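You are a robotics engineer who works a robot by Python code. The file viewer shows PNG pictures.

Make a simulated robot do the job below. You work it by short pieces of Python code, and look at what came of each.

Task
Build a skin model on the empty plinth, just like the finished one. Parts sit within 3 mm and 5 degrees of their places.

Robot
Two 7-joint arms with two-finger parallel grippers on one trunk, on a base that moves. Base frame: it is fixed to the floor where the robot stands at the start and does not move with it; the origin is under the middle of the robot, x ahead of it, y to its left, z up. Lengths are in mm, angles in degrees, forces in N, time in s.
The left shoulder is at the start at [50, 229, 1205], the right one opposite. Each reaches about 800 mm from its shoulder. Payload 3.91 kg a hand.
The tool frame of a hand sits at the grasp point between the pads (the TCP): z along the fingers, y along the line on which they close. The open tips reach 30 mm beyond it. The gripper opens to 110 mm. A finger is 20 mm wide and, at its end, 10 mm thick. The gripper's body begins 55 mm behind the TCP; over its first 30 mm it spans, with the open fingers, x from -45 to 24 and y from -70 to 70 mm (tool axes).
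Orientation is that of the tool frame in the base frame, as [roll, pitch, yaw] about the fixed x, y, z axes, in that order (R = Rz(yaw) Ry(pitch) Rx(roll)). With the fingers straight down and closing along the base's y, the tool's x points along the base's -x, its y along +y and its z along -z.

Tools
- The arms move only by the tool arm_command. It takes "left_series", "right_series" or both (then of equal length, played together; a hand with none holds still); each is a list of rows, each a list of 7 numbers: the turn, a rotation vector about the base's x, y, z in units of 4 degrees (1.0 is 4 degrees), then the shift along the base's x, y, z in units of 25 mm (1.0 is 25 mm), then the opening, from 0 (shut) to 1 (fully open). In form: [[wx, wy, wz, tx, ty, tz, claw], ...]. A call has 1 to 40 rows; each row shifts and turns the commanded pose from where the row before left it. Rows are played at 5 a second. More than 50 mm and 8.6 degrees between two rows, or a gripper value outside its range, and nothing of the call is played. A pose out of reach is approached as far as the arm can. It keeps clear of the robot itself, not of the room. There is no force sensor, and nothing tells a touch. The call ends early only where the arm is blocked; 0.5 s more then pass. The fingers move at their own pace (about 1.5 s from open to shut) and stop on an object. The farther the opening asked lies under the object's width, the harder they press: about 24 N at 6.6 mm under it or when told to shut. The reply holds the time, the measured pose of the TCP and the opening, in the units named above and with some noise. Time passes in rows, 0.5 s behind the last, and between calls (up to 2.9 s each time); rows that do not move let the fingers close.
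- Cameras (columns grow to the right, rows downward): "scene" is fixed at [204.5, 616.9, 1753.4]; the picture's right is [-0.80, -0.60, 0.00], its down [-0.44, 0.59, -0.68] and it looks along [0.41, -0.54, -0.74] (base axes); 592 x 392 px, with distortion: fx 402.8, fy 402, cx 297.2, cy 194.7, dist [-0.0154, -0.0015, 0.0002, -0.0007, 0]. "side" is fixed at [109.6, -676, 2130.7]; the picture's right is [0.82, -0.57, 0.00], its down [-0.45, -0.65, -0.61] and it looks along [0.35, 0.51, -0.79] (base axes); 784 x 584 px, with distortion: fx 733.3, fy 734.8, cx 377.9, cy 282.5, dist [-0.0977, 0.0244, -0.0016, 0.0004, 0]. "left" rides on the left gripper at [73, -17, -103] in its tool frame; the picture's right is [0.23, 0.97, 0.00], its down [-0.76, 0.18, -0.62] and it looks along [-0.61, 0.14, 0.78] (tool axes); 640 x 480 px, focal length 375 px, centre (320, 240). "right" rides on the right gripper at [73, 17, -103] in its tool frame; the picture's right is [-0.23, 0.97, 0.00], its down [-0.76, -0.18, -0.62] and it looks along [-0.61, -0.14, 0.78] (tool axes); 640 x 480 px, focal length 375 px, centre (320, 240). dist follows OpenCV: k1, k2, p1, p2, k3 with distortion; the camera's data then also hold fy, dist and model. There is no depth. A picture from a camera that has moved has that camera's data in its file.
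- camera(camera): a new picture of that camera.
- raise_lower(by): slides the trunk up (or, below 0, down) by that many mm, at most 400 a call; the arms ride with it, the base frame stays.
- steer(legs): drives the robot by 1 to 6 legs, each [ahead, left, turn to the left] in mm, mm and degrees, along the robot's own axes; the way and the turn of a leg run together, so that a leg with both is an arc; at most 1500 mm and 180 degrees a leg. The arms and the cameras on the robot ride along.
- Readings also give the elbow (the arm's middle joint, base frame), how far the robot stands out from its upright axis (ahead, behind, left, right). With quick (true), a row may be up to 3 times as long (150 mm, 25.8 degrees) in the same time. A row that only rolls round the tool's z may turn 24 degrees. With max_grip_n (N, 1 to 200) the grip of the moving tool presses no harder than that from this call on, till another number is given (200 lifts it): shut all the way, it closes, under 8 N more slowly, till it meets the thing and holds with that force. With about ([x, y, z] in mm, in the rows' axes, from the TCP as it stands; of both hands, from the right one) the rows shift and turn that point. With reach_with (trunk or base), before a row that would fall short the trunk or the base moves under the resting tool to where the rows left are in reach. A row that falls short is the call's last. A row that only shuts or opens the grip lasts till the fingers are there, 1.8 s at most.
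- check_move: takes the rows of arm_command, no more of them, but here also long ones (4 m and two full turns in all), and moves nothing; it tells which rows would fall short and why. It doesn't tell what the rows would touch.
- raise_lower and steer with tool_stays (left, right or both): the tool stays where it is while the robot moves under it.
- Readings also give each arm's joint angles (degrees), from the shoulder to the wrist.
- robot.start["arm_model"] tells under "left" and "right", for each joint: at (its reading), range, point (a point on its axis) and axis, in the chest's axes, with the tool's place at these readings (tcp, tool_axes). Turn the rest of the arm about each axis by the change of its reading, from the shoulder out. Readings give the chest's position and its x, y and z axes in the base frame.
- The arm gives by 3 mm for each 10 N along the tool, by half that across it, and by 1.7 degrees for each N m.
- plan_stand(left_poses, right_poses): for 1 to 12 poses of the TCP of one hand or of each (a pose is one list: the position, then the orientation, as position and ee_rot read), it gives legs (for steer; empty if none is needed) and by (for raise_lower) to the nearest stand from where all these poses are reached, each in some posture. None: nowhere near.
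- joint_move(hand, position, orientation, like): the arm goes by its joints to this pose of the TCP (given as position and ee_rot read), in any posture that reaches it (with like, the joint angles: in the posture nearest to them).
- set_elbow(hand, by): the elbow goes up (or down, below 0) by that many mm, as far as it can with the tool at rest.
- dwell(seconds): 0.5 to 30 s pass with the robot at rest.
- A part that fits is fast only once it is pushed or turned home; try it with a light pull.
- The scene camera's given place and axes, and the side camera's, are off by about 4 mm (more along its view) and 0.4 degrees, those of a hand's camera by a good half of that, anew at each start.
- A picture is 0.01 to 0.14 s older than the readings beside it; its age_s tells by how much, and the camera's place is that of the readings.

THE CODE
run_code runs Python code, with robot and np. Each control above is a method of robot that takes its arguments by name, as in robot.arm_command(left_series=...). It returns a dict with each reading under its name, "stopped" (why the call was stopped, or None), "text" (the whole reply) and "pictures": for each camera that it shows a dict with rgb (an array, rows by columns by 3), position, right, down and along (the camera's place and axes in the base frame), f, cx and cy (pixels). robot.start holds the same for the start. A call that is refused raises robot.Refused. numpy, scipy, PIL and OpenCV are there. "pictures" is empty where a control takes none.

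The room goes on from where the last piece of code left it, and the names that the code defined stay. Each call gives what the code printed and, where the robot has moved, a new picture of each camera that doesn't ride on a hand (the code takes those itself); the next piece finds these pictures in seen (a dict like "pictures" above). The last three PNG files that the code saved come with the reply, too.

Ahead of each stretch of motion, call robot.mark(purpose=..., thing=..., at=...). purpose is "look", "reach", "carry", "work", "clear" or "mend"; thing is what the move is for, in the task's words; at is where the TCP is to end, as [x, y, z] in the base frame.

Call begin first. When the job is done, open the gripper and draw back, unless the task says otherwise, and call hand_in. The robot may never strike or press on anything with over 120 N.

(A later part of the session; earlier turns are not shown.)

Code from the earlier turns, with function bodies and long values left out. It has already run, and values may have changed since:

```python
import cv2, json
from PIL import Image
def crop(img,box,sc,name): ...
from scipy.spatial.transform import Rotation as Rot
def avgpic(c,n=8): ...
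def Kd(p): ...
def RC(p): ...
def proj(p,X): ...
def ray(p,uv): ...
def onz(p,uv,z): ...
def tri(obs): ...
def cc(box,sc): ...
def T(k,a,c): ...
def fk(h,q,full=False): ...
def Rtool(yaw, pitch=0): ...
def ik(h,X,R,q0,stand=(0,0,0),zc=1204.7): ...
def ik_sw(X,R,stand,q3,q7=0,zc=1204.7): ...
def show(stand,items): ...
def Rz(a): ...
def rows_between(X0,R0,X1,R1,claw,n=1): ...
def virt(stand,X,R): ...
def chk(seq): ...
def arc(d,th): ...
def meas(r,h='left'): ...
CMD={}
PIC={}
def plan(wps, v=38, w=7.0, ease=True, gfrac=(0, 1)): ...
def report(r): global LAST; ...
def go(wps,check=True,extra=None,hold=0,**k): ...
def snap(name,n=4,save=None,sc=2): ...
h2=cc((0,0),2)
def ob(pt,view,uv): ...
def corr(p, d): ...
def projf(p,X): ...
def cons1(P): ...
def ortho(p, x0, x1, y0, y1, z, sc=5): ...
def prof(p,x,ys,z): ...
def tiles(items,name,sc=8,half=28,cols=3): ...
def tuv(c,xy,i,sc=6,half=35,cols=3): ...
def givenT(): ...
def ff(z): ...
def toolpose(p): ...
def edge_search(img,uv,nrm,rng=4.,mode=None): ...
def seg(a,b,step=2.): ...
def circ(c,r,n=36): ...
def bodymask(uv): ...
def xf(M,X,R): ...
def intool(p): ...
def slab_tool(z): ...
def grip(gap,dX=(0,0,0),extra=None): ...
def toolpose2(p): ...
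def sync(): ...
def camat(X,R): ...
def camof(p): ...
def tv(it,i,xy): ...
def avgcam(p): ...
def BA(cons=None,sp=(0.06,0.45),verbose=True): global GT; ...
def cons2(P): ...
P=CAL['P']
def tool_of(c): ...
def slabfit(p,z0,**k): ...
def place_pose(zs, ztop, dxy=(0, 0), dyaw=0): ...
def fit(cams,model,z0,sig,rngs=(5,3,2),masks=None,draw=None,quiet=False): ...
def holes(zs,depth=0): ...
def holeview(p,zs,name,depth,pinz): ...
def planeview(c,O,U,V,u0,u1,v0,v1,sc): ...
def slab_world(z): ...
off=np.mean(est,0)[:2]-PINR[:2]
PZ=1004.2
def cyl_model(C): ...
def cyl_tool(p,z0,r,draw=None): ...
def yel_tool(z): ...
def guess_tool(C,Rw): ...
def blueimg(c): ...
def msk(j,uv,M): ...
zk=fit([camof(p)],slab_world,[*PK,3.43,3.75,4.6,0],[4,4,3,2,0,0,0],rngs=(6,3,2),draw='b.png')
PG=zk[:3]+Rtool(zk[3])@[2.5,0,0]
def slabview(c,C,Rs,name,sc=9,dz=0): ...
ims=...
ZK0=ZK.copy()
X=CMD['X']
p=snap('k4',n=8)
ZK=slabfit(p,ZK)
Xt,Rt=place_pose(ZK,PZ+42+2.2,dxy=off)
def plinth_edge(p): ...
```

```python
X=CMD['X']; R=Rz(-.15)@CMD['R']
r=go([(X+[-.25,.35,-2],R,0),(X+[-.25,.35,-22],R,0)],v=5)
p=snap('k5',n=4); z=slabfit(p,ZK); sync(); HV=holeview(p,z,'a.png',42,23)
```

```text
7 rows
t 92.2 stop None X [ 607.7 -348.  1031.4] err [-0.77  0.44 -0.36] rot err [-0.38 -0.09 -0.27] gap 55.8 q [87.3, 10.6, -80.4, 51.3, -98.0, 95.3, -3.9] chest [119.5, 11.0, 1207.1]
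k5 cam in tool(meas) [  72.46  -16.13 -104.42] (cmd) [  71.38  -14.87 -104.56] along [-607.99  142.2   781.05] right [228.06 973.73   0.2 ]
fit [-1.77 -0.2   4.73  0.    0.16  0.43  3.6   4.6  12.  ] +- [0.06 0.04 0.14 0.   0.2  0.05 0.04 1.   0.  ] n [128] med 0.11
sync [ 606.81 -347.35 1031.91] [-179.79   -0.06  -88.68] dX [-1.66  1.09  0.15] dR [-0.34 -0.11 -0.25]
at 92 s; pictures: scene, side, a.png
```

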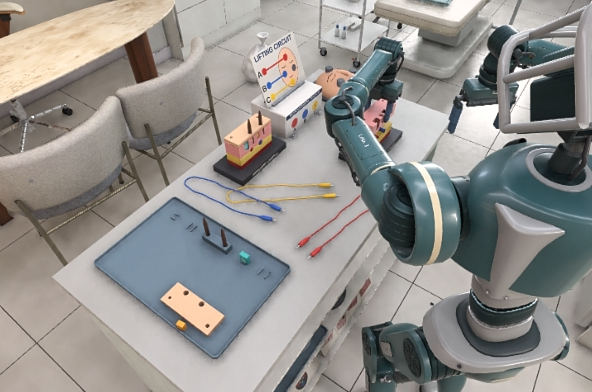

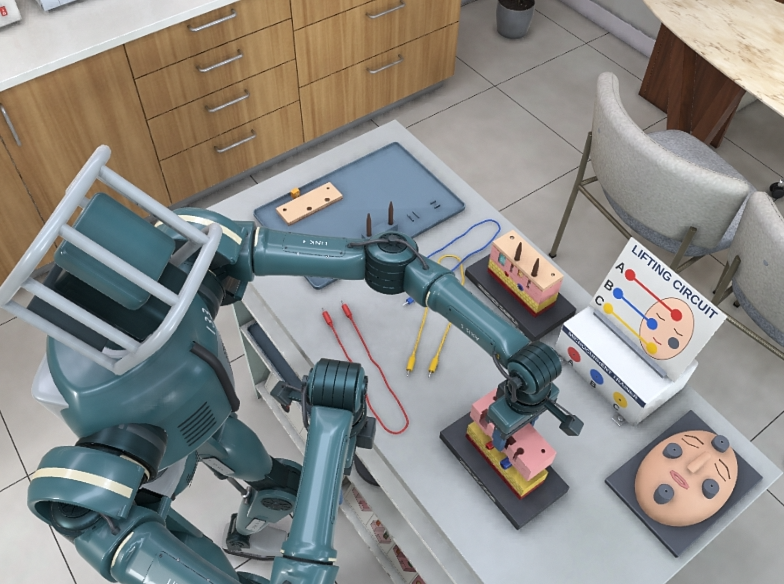

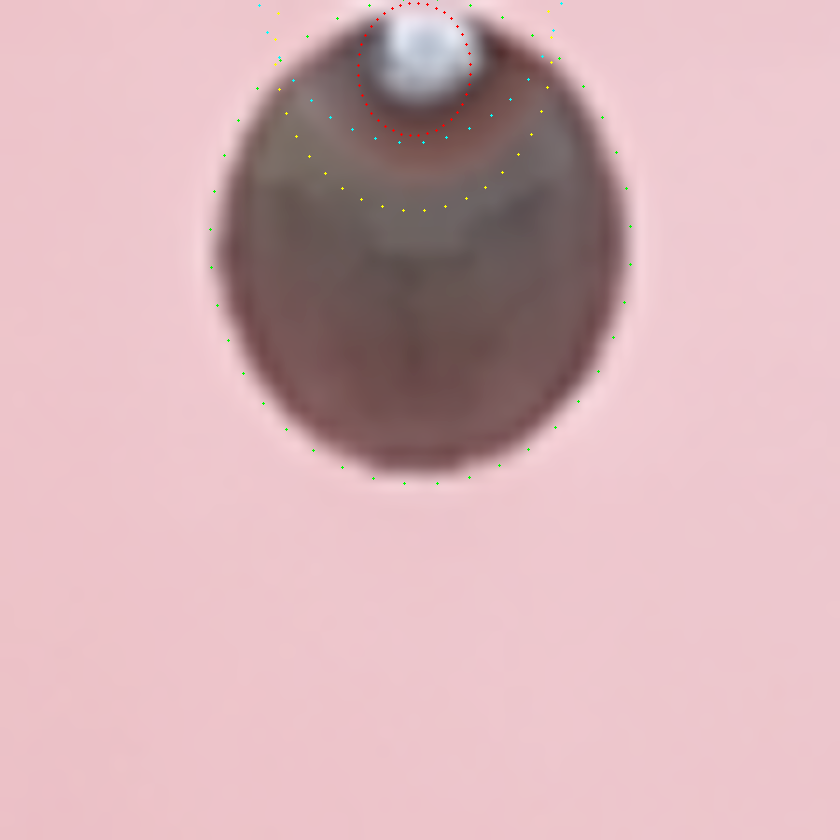

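```python
X=CMD['X']; Xe=np.array([X[0],X[1]-.35,996.5])
r=go([([Xe[0],Xe[1],X[2]-12],None,0),(Xe,None,0)],v=7)
p=snap('k6',n=4,save='a.png'); z=slabfit(p,ZK); sync(); print('top',CMD['X']+CMD['R']@z[:3])
crop(avgpic('side',6)['rgb'],(440,370,590,530),6,'b.png')
```

```text
8 rows
t 94.0 stop None X [ 608.3 -348.7  998. ] err [ 1.49 -1.    1.5 ] rot err [-0.04  0.01 -0.02] gap 55.8 q [84.2, 10.4, -81.6, 50.8, -99.2, 92.1, -4.2] chest [119.4, 11.3, 1207.2]
k6 cam in tool(meas) [  73.35  -15.9  -103.12] (cmd) [  74.33  -17.38 -104.66] along [-608.26  140.89  781.05] right [225.95 974.18   0.19]
fit [-2.   -0.21  4.69  0.   -0.04  0.41  3.81  4.6  12.  ] +- [0.08 0.04 0.15 0.   0.21 0.05 0.05 1.   0.  ] n [126] med 0.15
sync [ 607.39 -348.48  997.86] [-179.79   -0.06  -88.74] dX [ 0.58 -0.78  1.36] dR [-0.   -0.   -0.06]
top [ 607.57 -346.48  993.16]
at 94 s; pictures: scene, side, a.png, b.png
```

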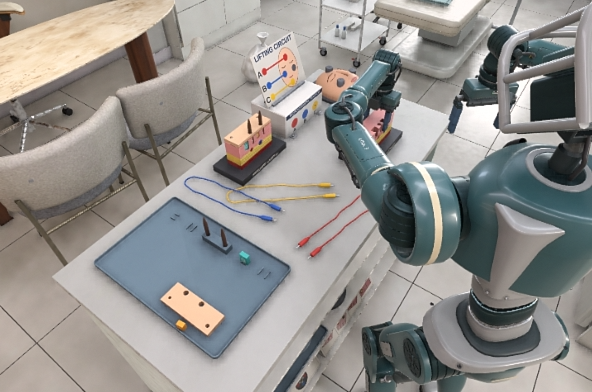

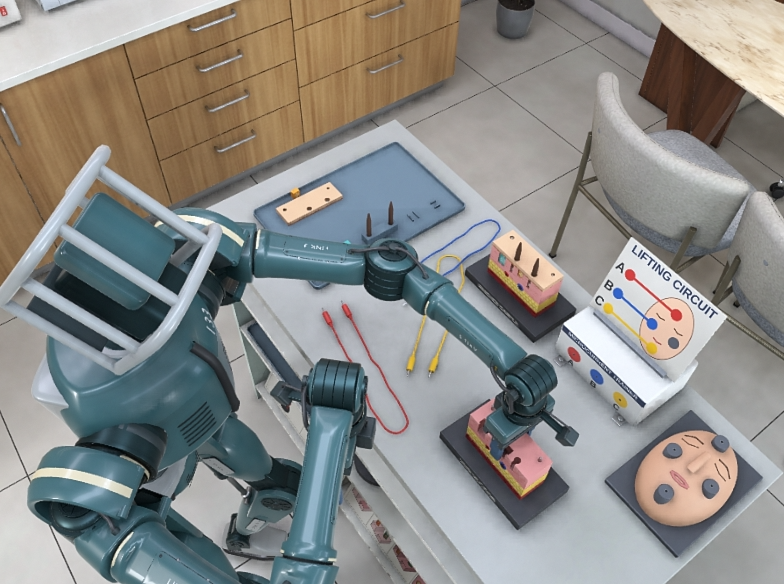

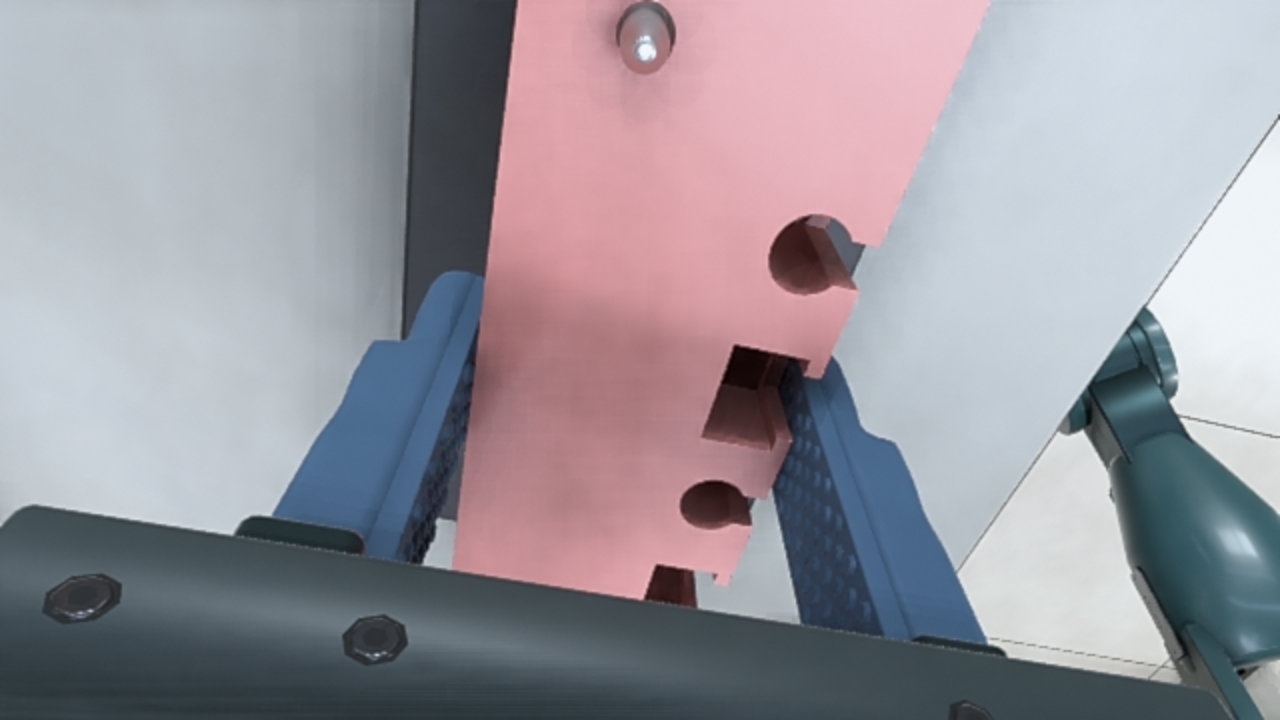

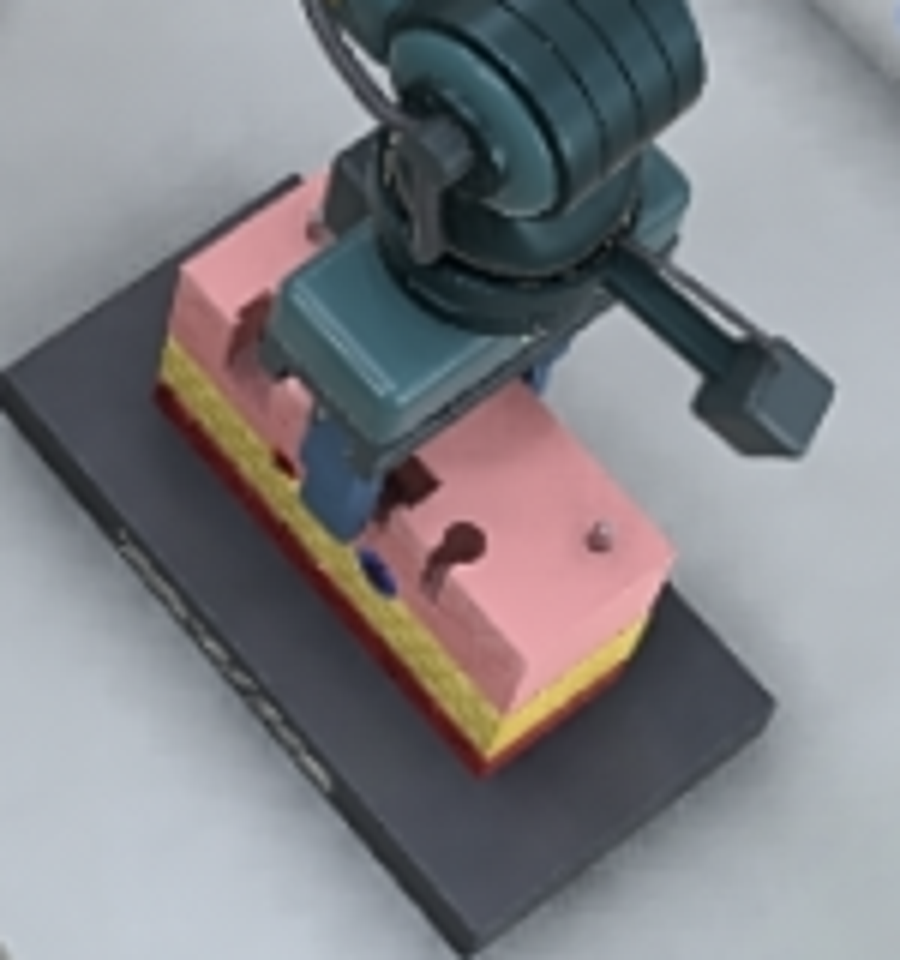

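```python
KC=CMD['X']+CMD['R']@z[:3]; KR=CMD['R']@Rot.from_euler('xyz',z[3:6],degrees=True).as_matrix(); print(Rot.from_matrix(KR).as_euler('xyz',degrees=True))
def seg2(a,b,n=10,m=.12):
    a,b=np.array(a,float),np.array(b,float); t=np.linspace(m,1-m,n)
    return np.c_[a+t[:,None]*(b-a),np.tile((b-a)/np.linalg.norm(b-a),(n,1))]
def box_top(z):
    x,y,h,yaw,a,b=z; a/=2;b/=2; c=[(-a,-b,0),(a,-b,0),(a,b,0),(-a,b,0)]
    return xf(np.vstack([seg2(c[i],c[(i+1)%4]) for i in range(4)]),np.array([x,y,h]),Rz(yaw))
cs={n:camof(PIC[n]) for n in('y1','y2','y3','v1','v2','t1','b2')}
print(tri([(cs['y2'],h2(128,177)),(cs['v1'],h2(705,217)),(cs['v2'],h2(708,282)),(cs['y1'],h2(505,302)),(cs['t1'],h2(414,61))]))
print(tri([(cs['y2'],h2(1143,379)),(cs['y3'],h2(1218,443)),(cs['y1'],h2(1166,429)),(cs['t1'],h2(1062,212))]))
print(onz(cs['v2'],[h2(655,220),h2(794,284),h2(758,344),h2(622,287)],914))
print(onz(cs['y3'],[h2(1211,406),h2(1263,414),h2(1218,481),h2(1168,479)],903))
zt_=fit([cs[n] for n in('y1','y2','v1','v2','t1')],box_top,[641.5,233.5,914,1,23.5,11.3],[3,3,4,3,2,2],rngs=(4,3,2),draw='a.png')
zo_=fit([cs[n] for n in('y1','y2','y3','t1')],box_top,[641,449,903,8,17.5,11.3],[3,3,4,8,2,2],rngs=(5,3,2),draw='b.png')
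```

```text
[-179.79   -0.02  -89.16]
(array([642.71, 236.07, 915.86]), [array([ 1.45, -1.13]), array([ 0.13, -1.05]), array([1.96, 1.19]), array([-0.03,  0.5 ]), array([-0.29,  1.35])])
(array([640.22, 453.31, 903.95]), [array([-0.09, -2.7 ]), array([1.6 , 1.23]), array([-0.65,  0.4 ]), array([-0.21,  0.81])])
[[654.63 231.56 914.  ]
 [630.69 231.17 914.  ]
 [630.3  242.57 914.  ]
 [654.63 243.18 914.  ]]
[[632.74 445.51 903.  ]
 [632.03 457.05 903.  ]
 [649.04 460.4  903.  ]
 [651.   449.51 903.  ]]
fit [643.13 235.82 916.29   1.71  23.92  12.1 ] +- [0.05 0.04 0.1  0.38 0.1  0.1 ] n [40, 33, 40, 32, 40] med 0.37
fit [641.7  450.33 903.13   9.46  17.84  17.72] +- [0.23 0.41 0.44 0.77 0.18 0.15] n [38, 40, 38, 38] med 0.43
at 94 s; pictures: a.png, b.png
```

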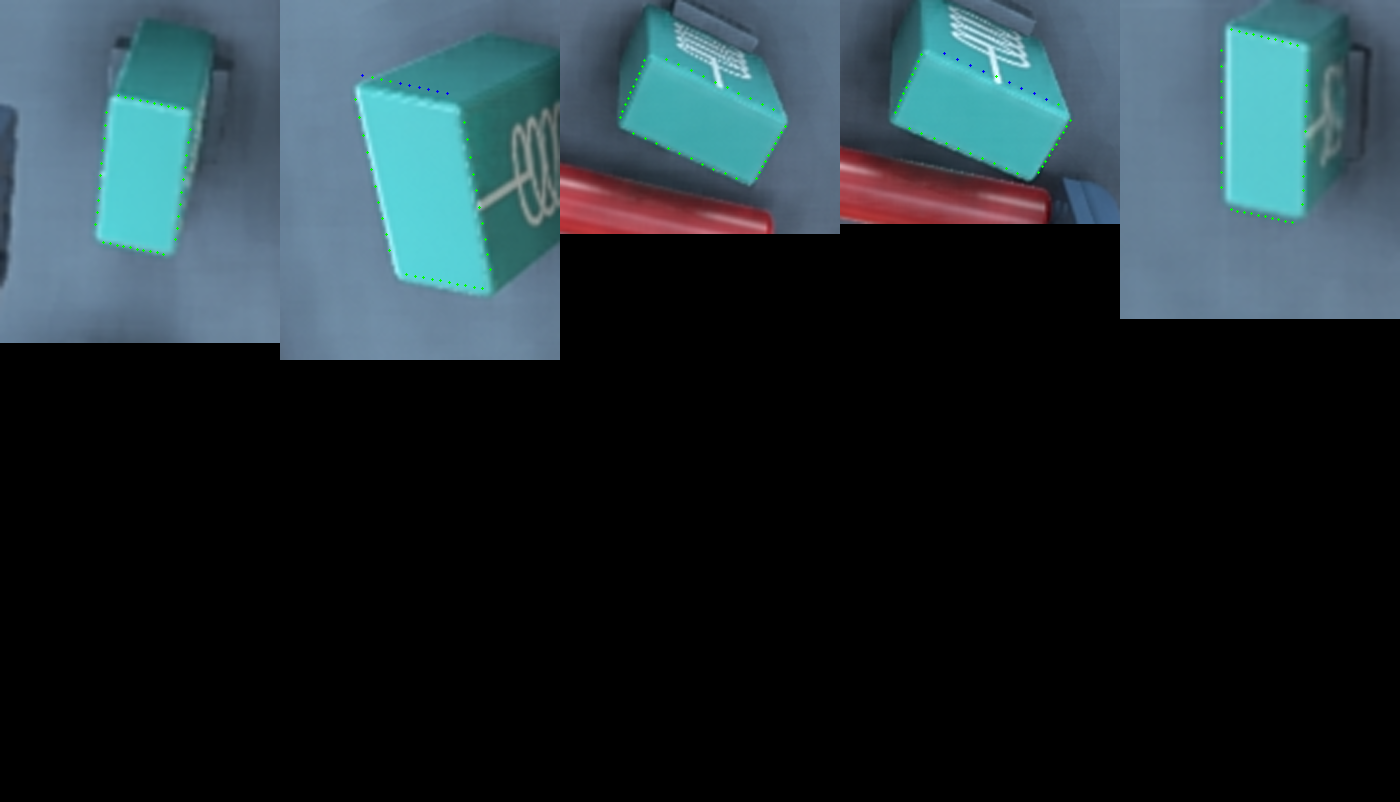

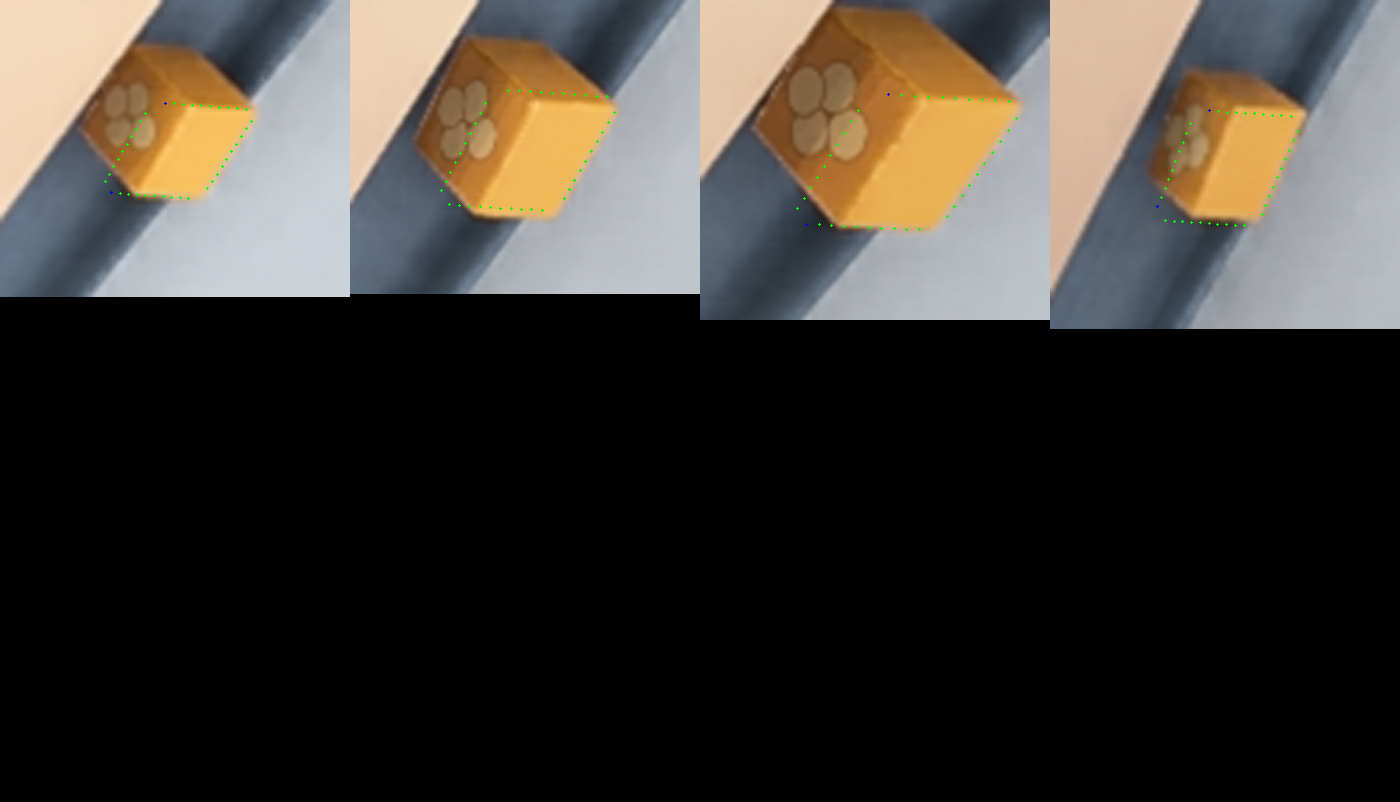

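```python
TC=np.array([642.9,235.9,915.5]); Rt_=Rz(1.5)
a=planeview(cs['v2'],TC+Rt_@[0,-5.65,0],Rt_[:,0],[0,0,1],-16,16,-34,4,14)
b=planeview(cs['y3'],TC+Rt_@[0,5.65,0],-Rt_[:,0],[0,0,1],-16,16,-34,4,14)
U=np.array([np.cos(np.radians(-88.9)),np.sin(np.radians(-88.9)),0])
c_=planeview(camof(PIC['m1']),P['m_FLb']+U*33+[3.8,0,85.5],U,[0,0,1],-16,16,-34,4,14)
OC=np.array([641,453.2,903.5]); Ro_=Rz(9)
d=planeview(cs['y3'],OC+Ro_@[0,-5.65,0],Ro_[:,0],[0,0,1],-16,16,-26,4,14)
e=planeview(camof(PIC['m1']),P['m_FLb']+U*87+[3.8,0,85.5],U,[0,0,1],-16,16,-26,4,14)
Image.fromarray(np.vstack([np.hstack([a,b,c_]),np.hstack([d,d*0,e])])).save('a.png')
```

```text
at 94 s; pictures: a.png
```

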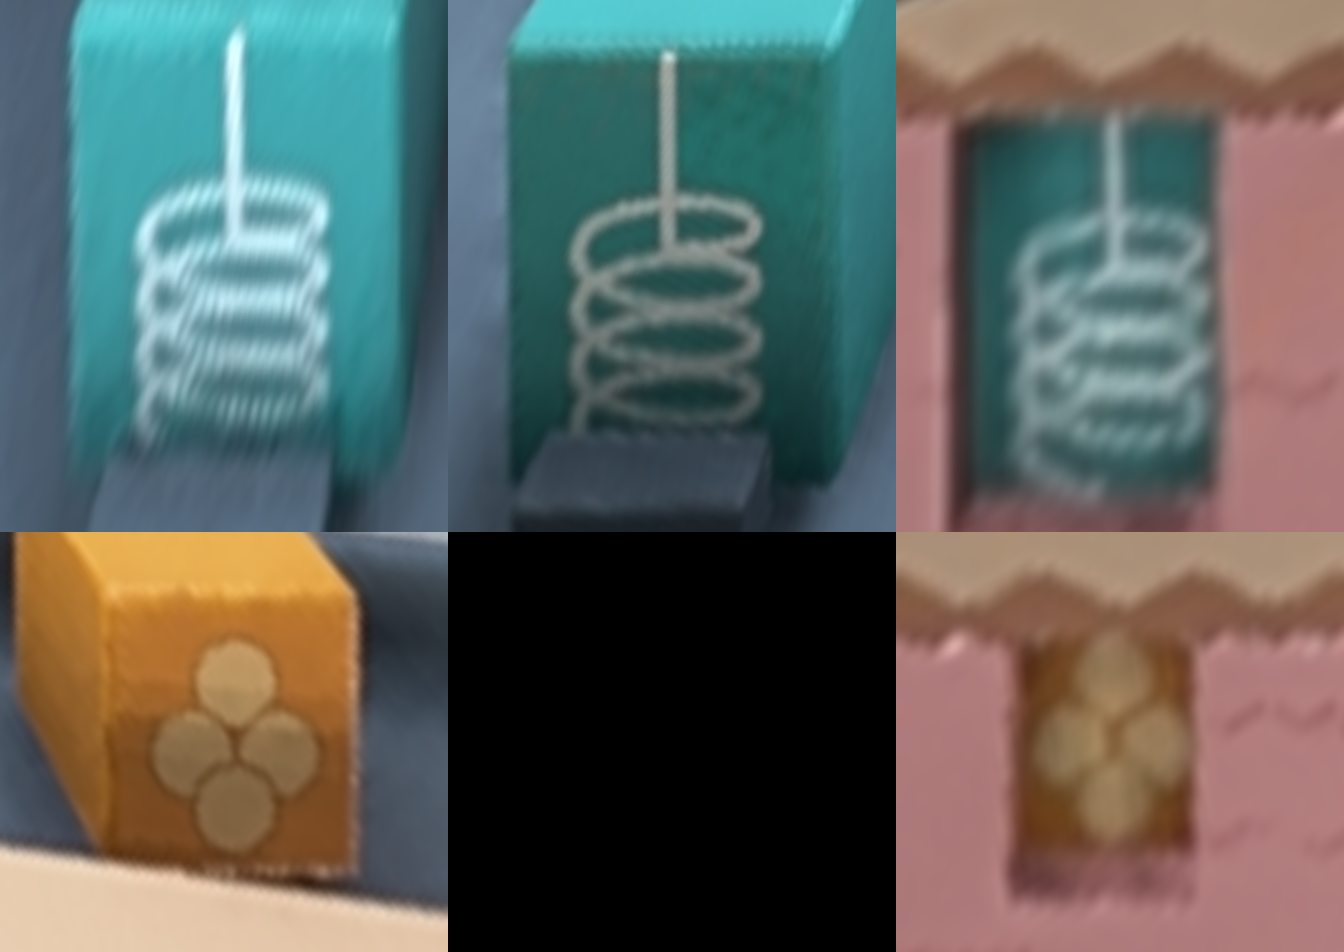

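```python
X=CMD['X'].copy()
robot.mark(purpose='clear',thing='pink dermis layer of the skin model',at=[608,-340,1050])
r=grip(68)
p=snap('k7',n=3); z=slabfit(p,ZK); print('top',CMD['X']+CMD['R']@z[:3])
robot.mark(purpose='reach',thing='teal sweat gland of the skin model',at=[643,236,940.5])
r=go([((X[0],X[1],1040),None,68),((X[0]+4,X[1]+60,1062),Rtool(-84),66),((632,150,1040),Rtool(-6),36),(TC+[0,-4,80],Rtool(1.5),30),(TC+[0,0,46],Rtool(1.5),28)],v=40)
p=snap('g1',n=4,save='a.png'); sync()
c=camof(p); zg=fit([c],box_top,[*TC,1.5,23.6,11.5],[3,3,0,3,.3,.3],rngs=(4,3,2),draw='b.png')
```

```text
t 94.6 stop None X [ 607.3 -348.1  997.6] err [-0.09  0.38 -0.26] rot err [-0.14  0.11  0.04] gap 68.1 q [84.2, 10.4, -81.6, 50.7, -99.2, 91.9, -4.3] chest [119.3, 11.3, 1207.2]
k7 cam in tool(meas) [  75.05  -16.59 -102.11] (cmd) [  74.41  -16.77 -102.  ] along [-609.55  140.73  780.13] right [226.65 973.9    1.39]
fit [-2.1  -0.5   3.77  0.   -0.02  0.37  3.75  4.6  12.  ] +- [0.08 0.04 0.15 0.   0.2  0.05 0.05 1.   0.  ] n [124] med 0.13
top [ 607.86 -346.37  994.08]
19 rows
t 98.9 stop None X [643.3 234.9 960.7] err [ 0.4 -1.  -0.8] rot err [-0.3  -0.01  0.  ] gap 28.7 q [76.4, 117.8, -93.0, 118.4, -91.4, 73.6, 47.0] chest [117.6, 10.7, 1206.0]
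g1 cam in tool(meas) [  72.1   -17.78 -102.69] (cmd) [  72.48  -17.31 -101.8 ] along [-607.22  141.56  781.75] right [229.3  973.44   1.8 ]
sync [642.5  234.87 960.31] [179.76   0.02   1.55] dX [-0.4  -1.03 -1.19] dR [-0.24  0.01  0.05]
fit [643.47 236.18 915.5    1.91  23.74  11.46] +- [0.11 0.09 0.   0.82 0.18 0.15] n [40] med 0.24
at 99 s; pictures: scene, side, a.png, b.png
```

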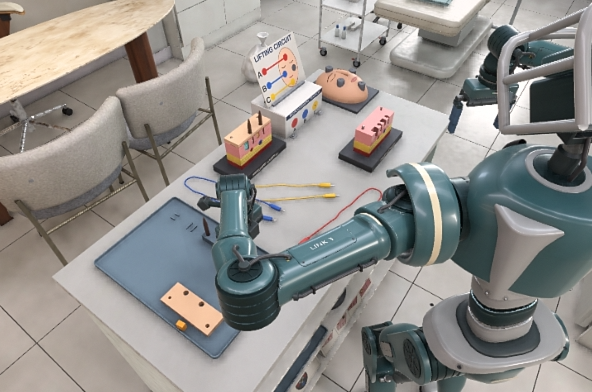

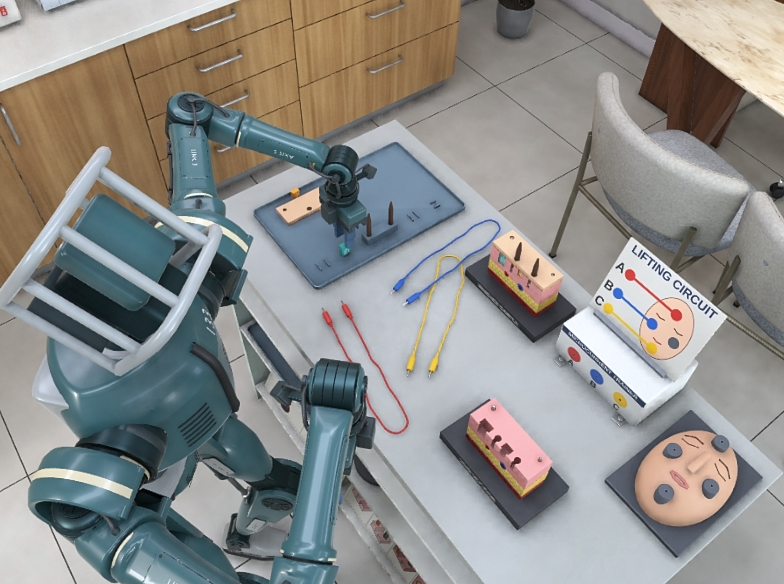

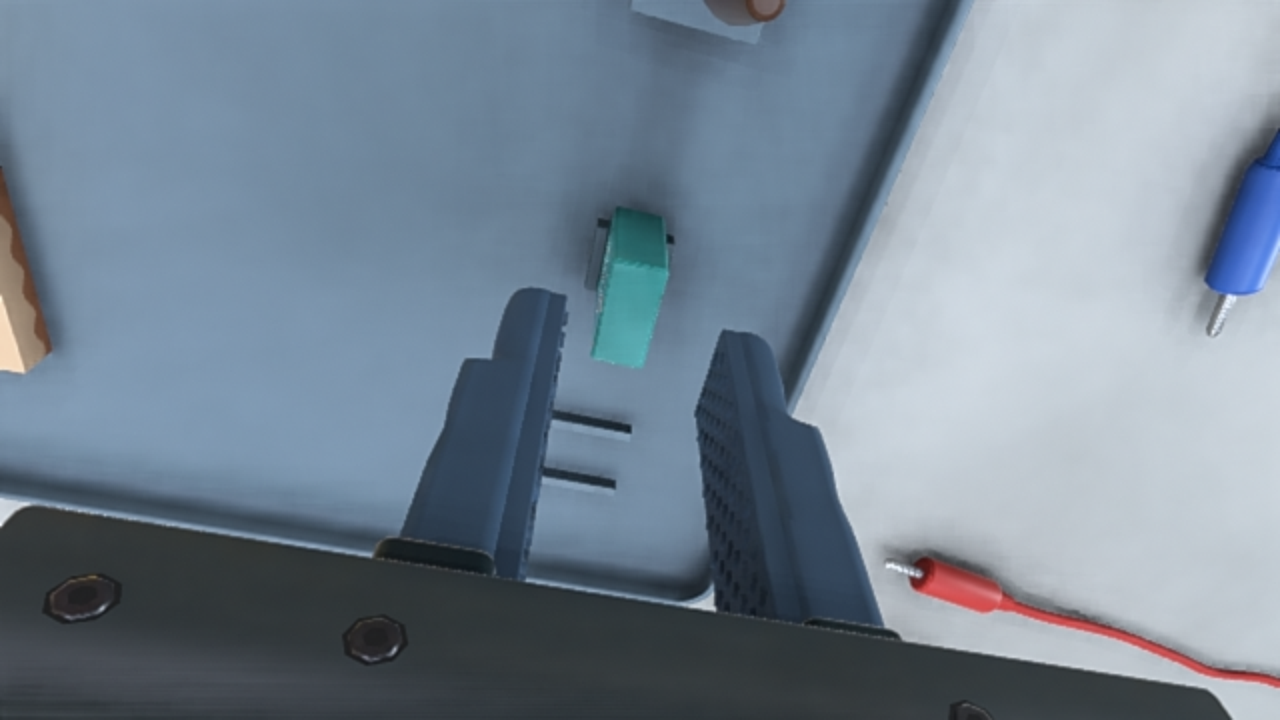

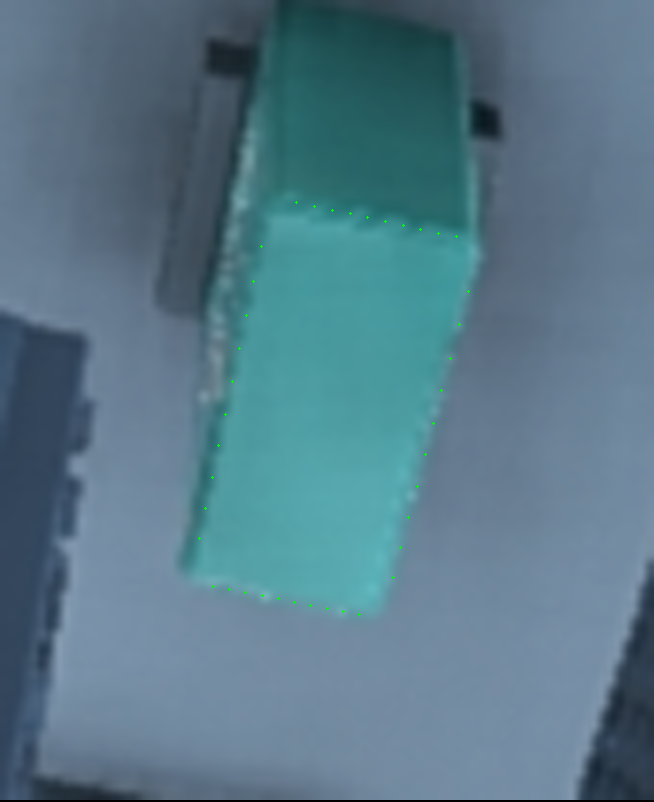

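```python
r=go([((zg[0],zg[1],940.2),Rtool(1.6),20)],v=10)
p=snap('g2',n=4,save='a.png'); sync()
def box_tool(z):
    # near end face and top face of a box whose top is at z[2] (tool z points down)
    x,y,h,ry,rz,a,b,H=z; a/=2;b/=2
    S=[seg2((a,-b,0),(a,b,0)),seg2((a,-b,H),(a,b,H)),seg2((-a,-b,0),(-a,b,0)),seg2((a,b,0),(a,b,H),14),seg2((a,-b,0),(a,-b,H),14),seg2((-a,b,0),(a,b,0)),seg2((-a,-b,0),(a,-b,0))]
    return xf(np.vstack(S),np.array([x,y,h]),Rot.from_euler('xyz',[0,ry,rz],degrees=True).as_matrix())
g=CMD['R'].T@(zg[:3]-CMD['X']); print(g)
zg2=fit([intool(p)],box_tool,[*g,0,0,23.6,11.5,30.3],[2,2,1,.3,1,.3,.3,.5],rngs=(4,3,2),draw='b.png')
```

```text
5 rows
t 100.5 stop None X [643.4 238.4 939.3] err [-0.07  2.22 -0.9 ] rot err [ 0.11 -0.3   0.  ] gap 19.7 q [75.1, 116.5, -96.2, 117.5, -93.5, 69.5, 47.6] chest [117.5, 10.7, 1206.0]
g2 cam in tool(meas) [  72.99  -14.96 -103.99] (cmd) [  72.43  -17.   -103.5 ] along [-607.47  142.37  781.38] right [227.2  973.82  -0.71]
sync [643.06 236.92 939.57] [-179.91   -0.28    1.59] dX [-0.41  0.74 -0.63] dR [ 0.1  -0.28 -0.01]
[ 0.27  0.79 24.08]
fit [ 0.68 -0.03 23.19 -0.08 -0.44 23.83 12.02 30.25] +- [0.44 0.12 0.79 0.25 0.42 0.2  0.13 0.39] n [78] med 0.19
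at 101 s; pictures: scene, side, a.png, b.png
```

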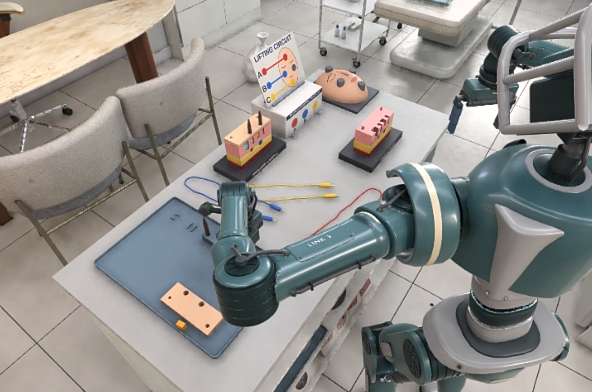

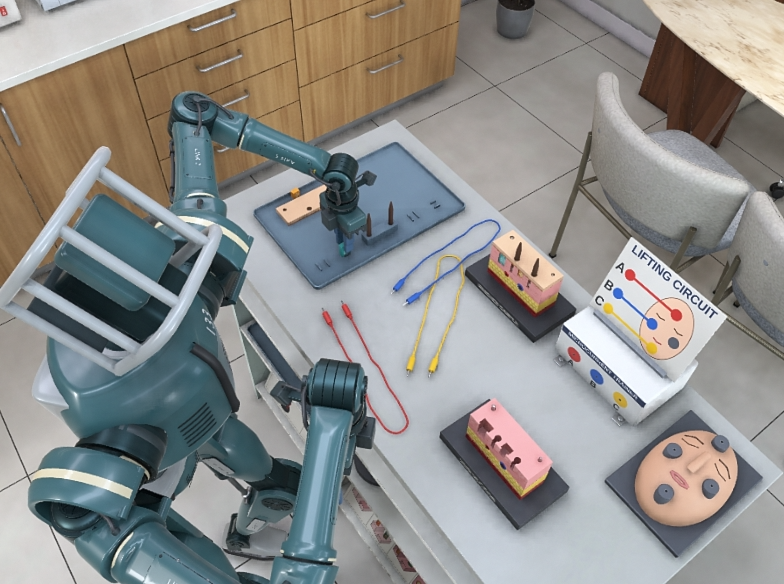

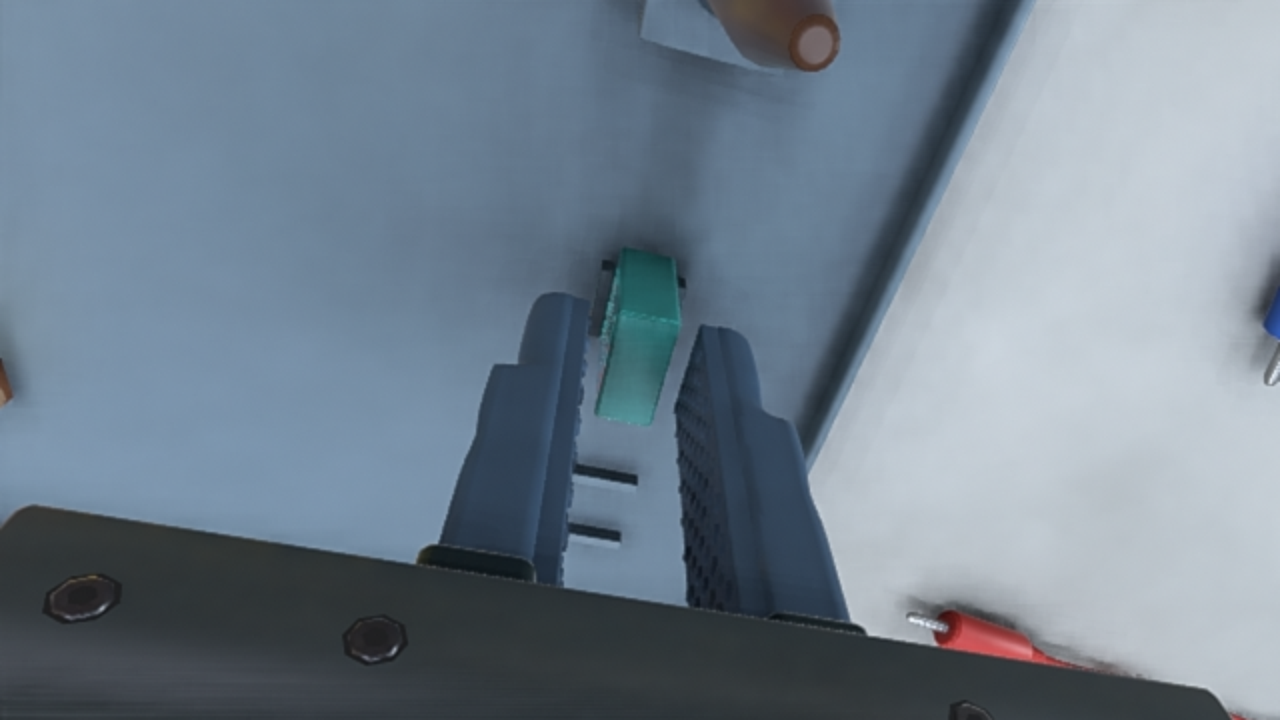

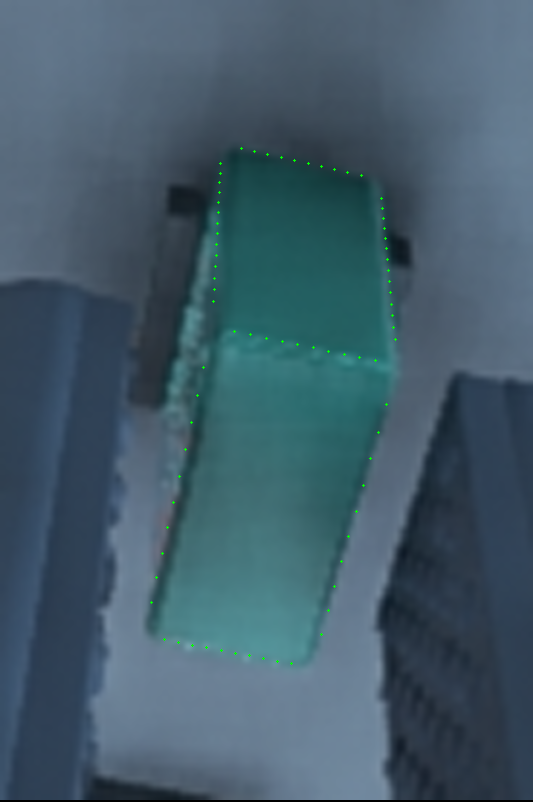

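```python
r=grip(0)
p=snap('g3',n=4); sync()
ZG=fit([intool(p)],box_tool,[0.3,-0.1,24,0,-.3,23.8,11.9,30.3],[2,2,0,.3,1,.3,.3,.5],rngs=(3,2,2))
KC=np.array([607.6,-346.6,993.4]); KR=Rtool(-89.15)
PT=KC+KR@[-41.9,18.5,0]; print(PT)
robot.mark(purpose='carry',thing='teal sweat gland of the skin model',at=[float(PT[0]),float(PT[1]),1024])
X=CMD['X'].copy(); Rp=Rtool(-89.15-.3)
r=go([(X+[0,0,45],None,0),((630,160,1050),Rtool(-10),0),(PT+[1,45,82],Rp,0),(PT+[0,0,60],Rp,0)],v=38)
p=snap('g4',n=6,save='a.png'); sync()
def rect(x0,x1,y0,y1,n=8): return [seg2((x0,y0,0),(x1,y0,0),n),seg2((x0,y0,0),(x0,y1,0),n),seg2((x1,y0,0),(x1,y1,0),n)]
PINKM=np.vstack([seg((-75,-28,0),(75,-28,0)),seg((42,28,0),(75,28,0)),seg((19,28,0),(34,28,0)),seg((-8,28,0),(5,28,0)),seg((-32,28,0),(-16,28,0)),seg((-75,28,0),(-52,28,0)),seg((75,-28,0),(75,28,0)),seg((-75,-28,0),(-75,28,0))]+rect(2.6,21.6,12.2,24.8)+rect(-54.3,-29.4,12.2,24.8)+[circ((u,18.5,0),6.1)[np.r_[0:5,14:36]] for u in(-11.9,38)])
def pink_tool(z): return xf(PINKM,np.array(z[:3]),Rot.from_euler('xyz',z[3:6],degrees=True).as_matrix())
def pinkmask(p):
    f=p['rgb'].astype(float); bad=((f[...,2]>f[...,0]+12)|(f[...,1]>f[...,0]+10))&(f.sum(2)<470); bad|=(f[...,0]>f[...,2]*1.9)&(f[...,1]>f[...,2]*1.4)
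    bad=cv2.dilate(cv2.erode(bad.astype('u1'),np.ones((2,2),'u1')),np.ones((5,5),'u1'))>0
    return bad
g=guess_tool(KC,KR); print(g)
zz=fit([intool(p)],pink_tool,g,[3,3,3,0,0,1],rngs=(4,3,2),draw='b.png')
ZG2=fit([intool(p)],box_tool,ZG,[2,2,0,.3,1,.3,.3,.5],rngs=(3,2,2),draw='c.png')
```

```text
t 101.1 stop None X [643.6 238.5 939.4] err [ 0.54  1.58 -0.17] rot err [-0.4   0.37  0.01] gap 10.8 q [75.2, 116.5, -96.2, 117.1, -92.8, 69.6, 47.1] chest [117.5, 10.8, 1206.0]
g3 cam in tool(meas) [  73.36  -14.01 -102.9 ] (cmd) [  74.62  -16.28 -102.13] along [-606.92  140.98  782.21] right [226.28 974.01   0.1 ]
sync [643.5  236.64 939.1 ] [179.72   0.09   1.57] dX [ 0.44 -0.28 -0.47] dR [-0.38  0.36 -0.03]
fit [ 0.27 -0.5  24.    0.03 -1.29 24.   12.07 30.52] +- [0.11 0.11 0.   0.25 0.6  0.19 0.16 0.38] n [69] med 0.4
[ 588.48 -304.98  993.4 ]
19 rows
t 105.4 stop None X [ 589.4 -304.8 1053. ] err [ 0.92  0.18 -0.4 ] rot err [ 0.1  -0.4   0.25] gap 10.8 q [86.5, 20.2, -76.9, 70.5, -97.6, 100.1, 4.6] chest [117.9, 11.2, 1208.7]
g4 cam in tool(meas) [  72.64  -16.32 -104.82] (cmd) [  72.59  -16.82 -104.4 ] along [-605.59  141.11  783.09] right [225.93 974.07  -0.89]
sync [ 588.67 -304.39 1053.58] [-179.6     0.04  -89.25] dX [0.19 0.59 0.18] dR [ 0.04 -0.4   0.2 ]
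[ 42.49 -17.95  60.28  -0.4    0.04  -0.1 ]
fit [ 43.17 -18.29  60.96  -0.4    0.04  -0.2 ] +- [0.09 0.06 0.22 0.   0.   0.1 ] n [132] med 0.15
fit [-0.05 -0.23 24.    0.44 -1.07 23.83 12.4  31.21] +- [0.09 0.13 0.   0.25 0.6  0.16 0.14 0.38] n [69] med 0.27
at 105 s; pictures: scene, side, a.png, b.png, c.png
```

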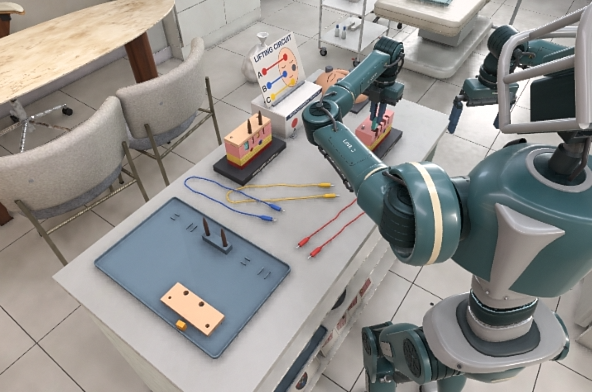

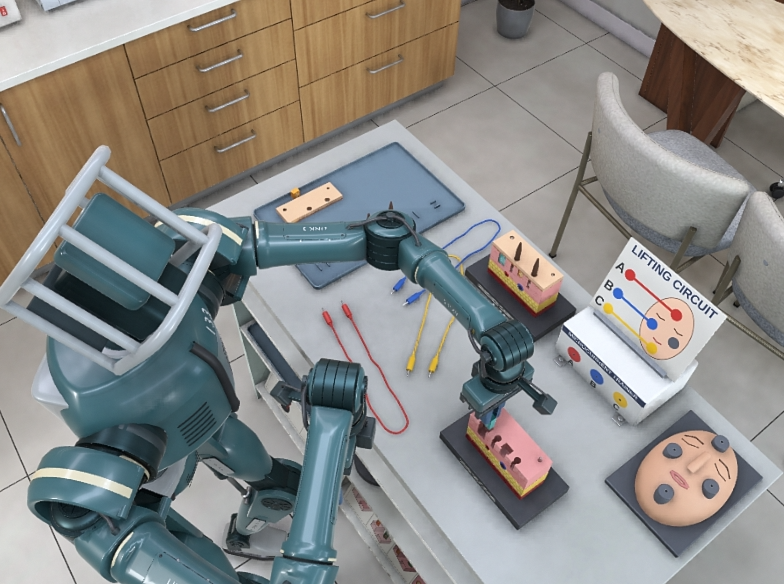

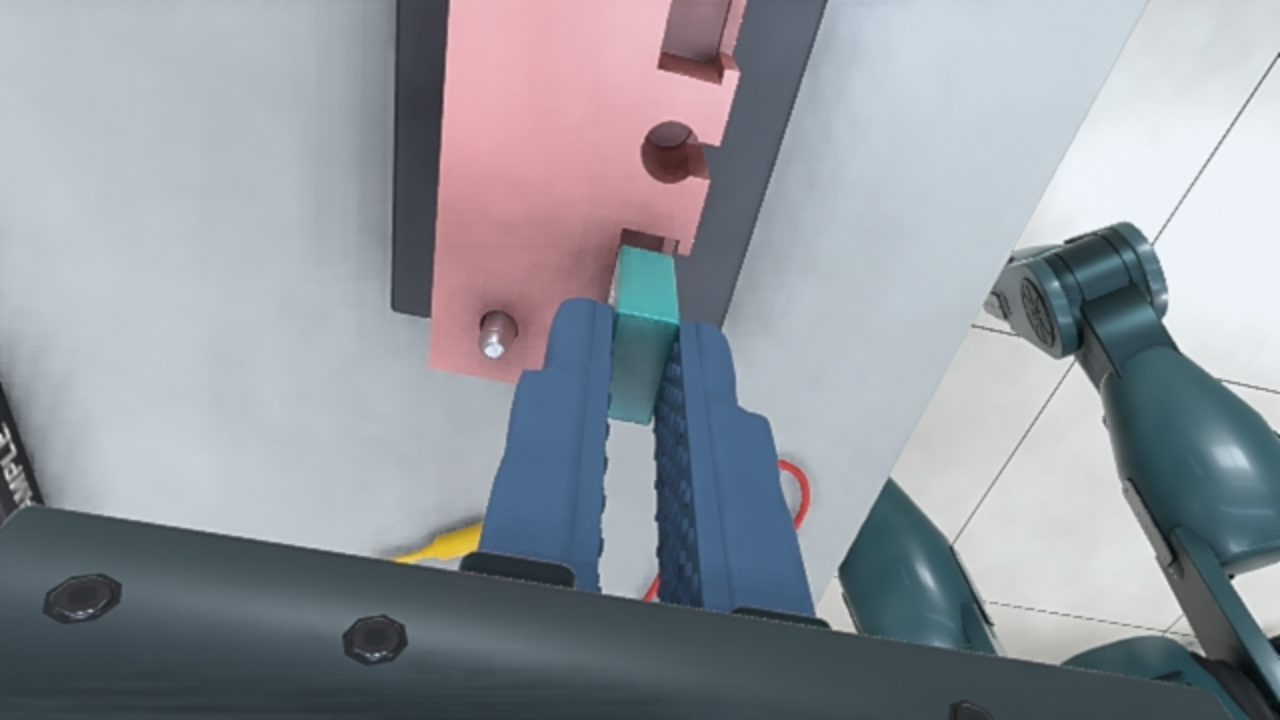

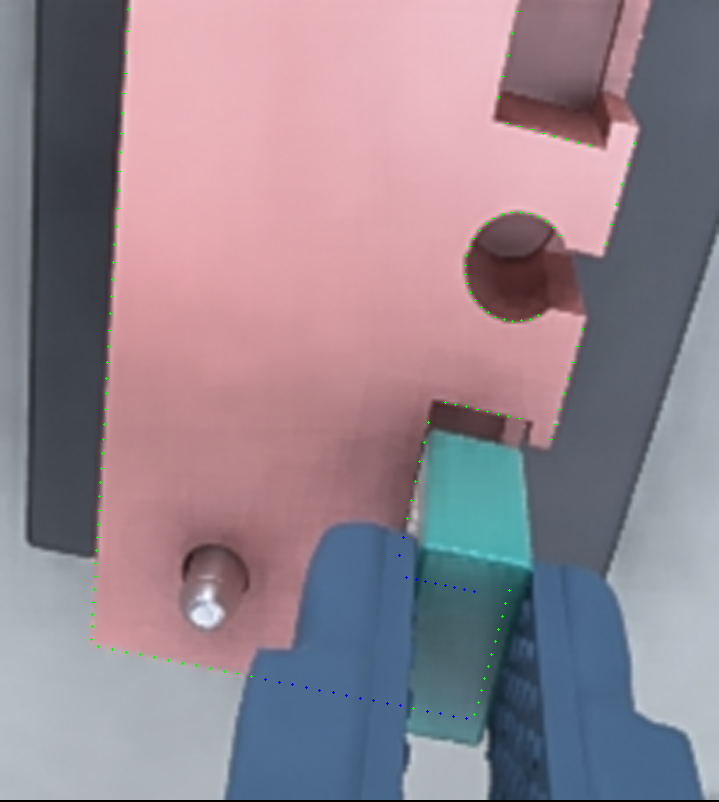

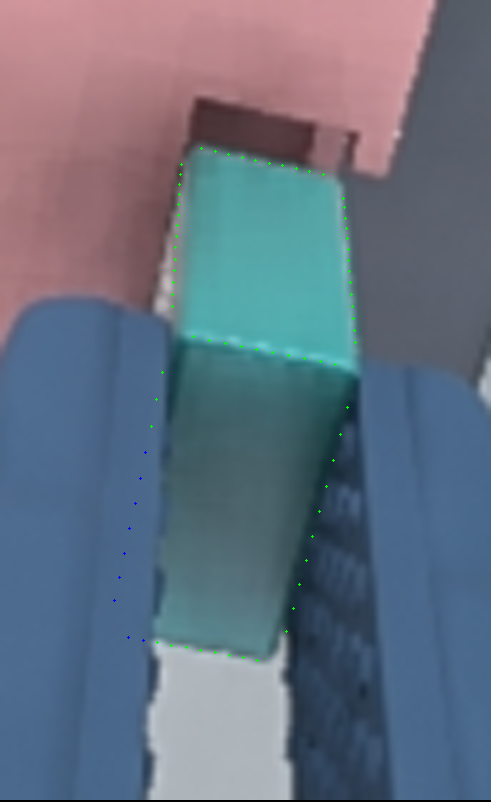

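```python
def align(zz,loc,part,dz,Rw=None):
    # tool pose that puts the tool point 'part' dz above the slab point 'loc'
    Rs=Rot.from_euler('xyz',zz[3:6],degrees=True).as_matrix(); W=CMD['X']+CMD['R']@(zz[:3]+Rs@np.array(loc,float))
    yw=Rot.from_matrix(CMD['R']@Rs).as_euler('xyz',degrees=True)[2]; R=Rtool(yw-.3) if Rw is None else Rw
    X=W+[0,0,dz]-R@np.array(part,float); print('move',X-CMD['X'],Rot.from_matrix(R@CMD['R'].T).as_rotvec(degrees=True)); return X,R
GB_=[0.15,-0.25,54.5]
X,R=align(zz,[-41.9,18.5,0],GB_,1.5,Rw=Rtool(-89.25))
r=go([(X,R,0)],v=2.5,w=.5)
p=snap('g5',n=6); sync()
zz=fit([intool(p)],pink_tool,guess_tool(KC,KR),[3,3,3,0,0,1],rngs=(4,3,2))
X,R=align(zz,[-41.9,18.5,0],GB_,1.5,Rw=CMD['R'])
crop(p['rgb'],(290,105,360,175),13,'a.png')
```

```text
move [-0.16 -1.14 -4.86] [-0.04  0.4  -0.  ]
4 rows
t 106.2 stop None X [ 589.2 -304.1 1048.5] err [ 0.69  1.43 -0.23] rot err [-0.2  -0.1  -0.05] gap 10.8 q [86.0, 20.3, -76.8, 70.4, -97.6, 99.5, 4.5] chest [117.9, 11.2, 1208.7]
g5 cam in tool(meas) [  74.87  -16.57 -104.81] (cmd) [  73.1   -17.03 -104.87] along [-607.21  143.49  781.34] right [227.02 973.94  -2.41]
sync [ 588.47 -304.69 1049.19] [-179.96   -0.19  -89.31] dX [-0.05  0.84  0.46] dR [-0.19 -0.04 -0.06]
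fit [ 42.06 -18.98  56.29  -0.04  -0.19  -0.22] +- [0.08 0.06 0.21 0.   0.   0.1 ] n [135] med 0.12
move [ 0.07 -0.08 -0.13] [0. 0. 0.]
at 106 s; pictures: scene, side, a.png
```

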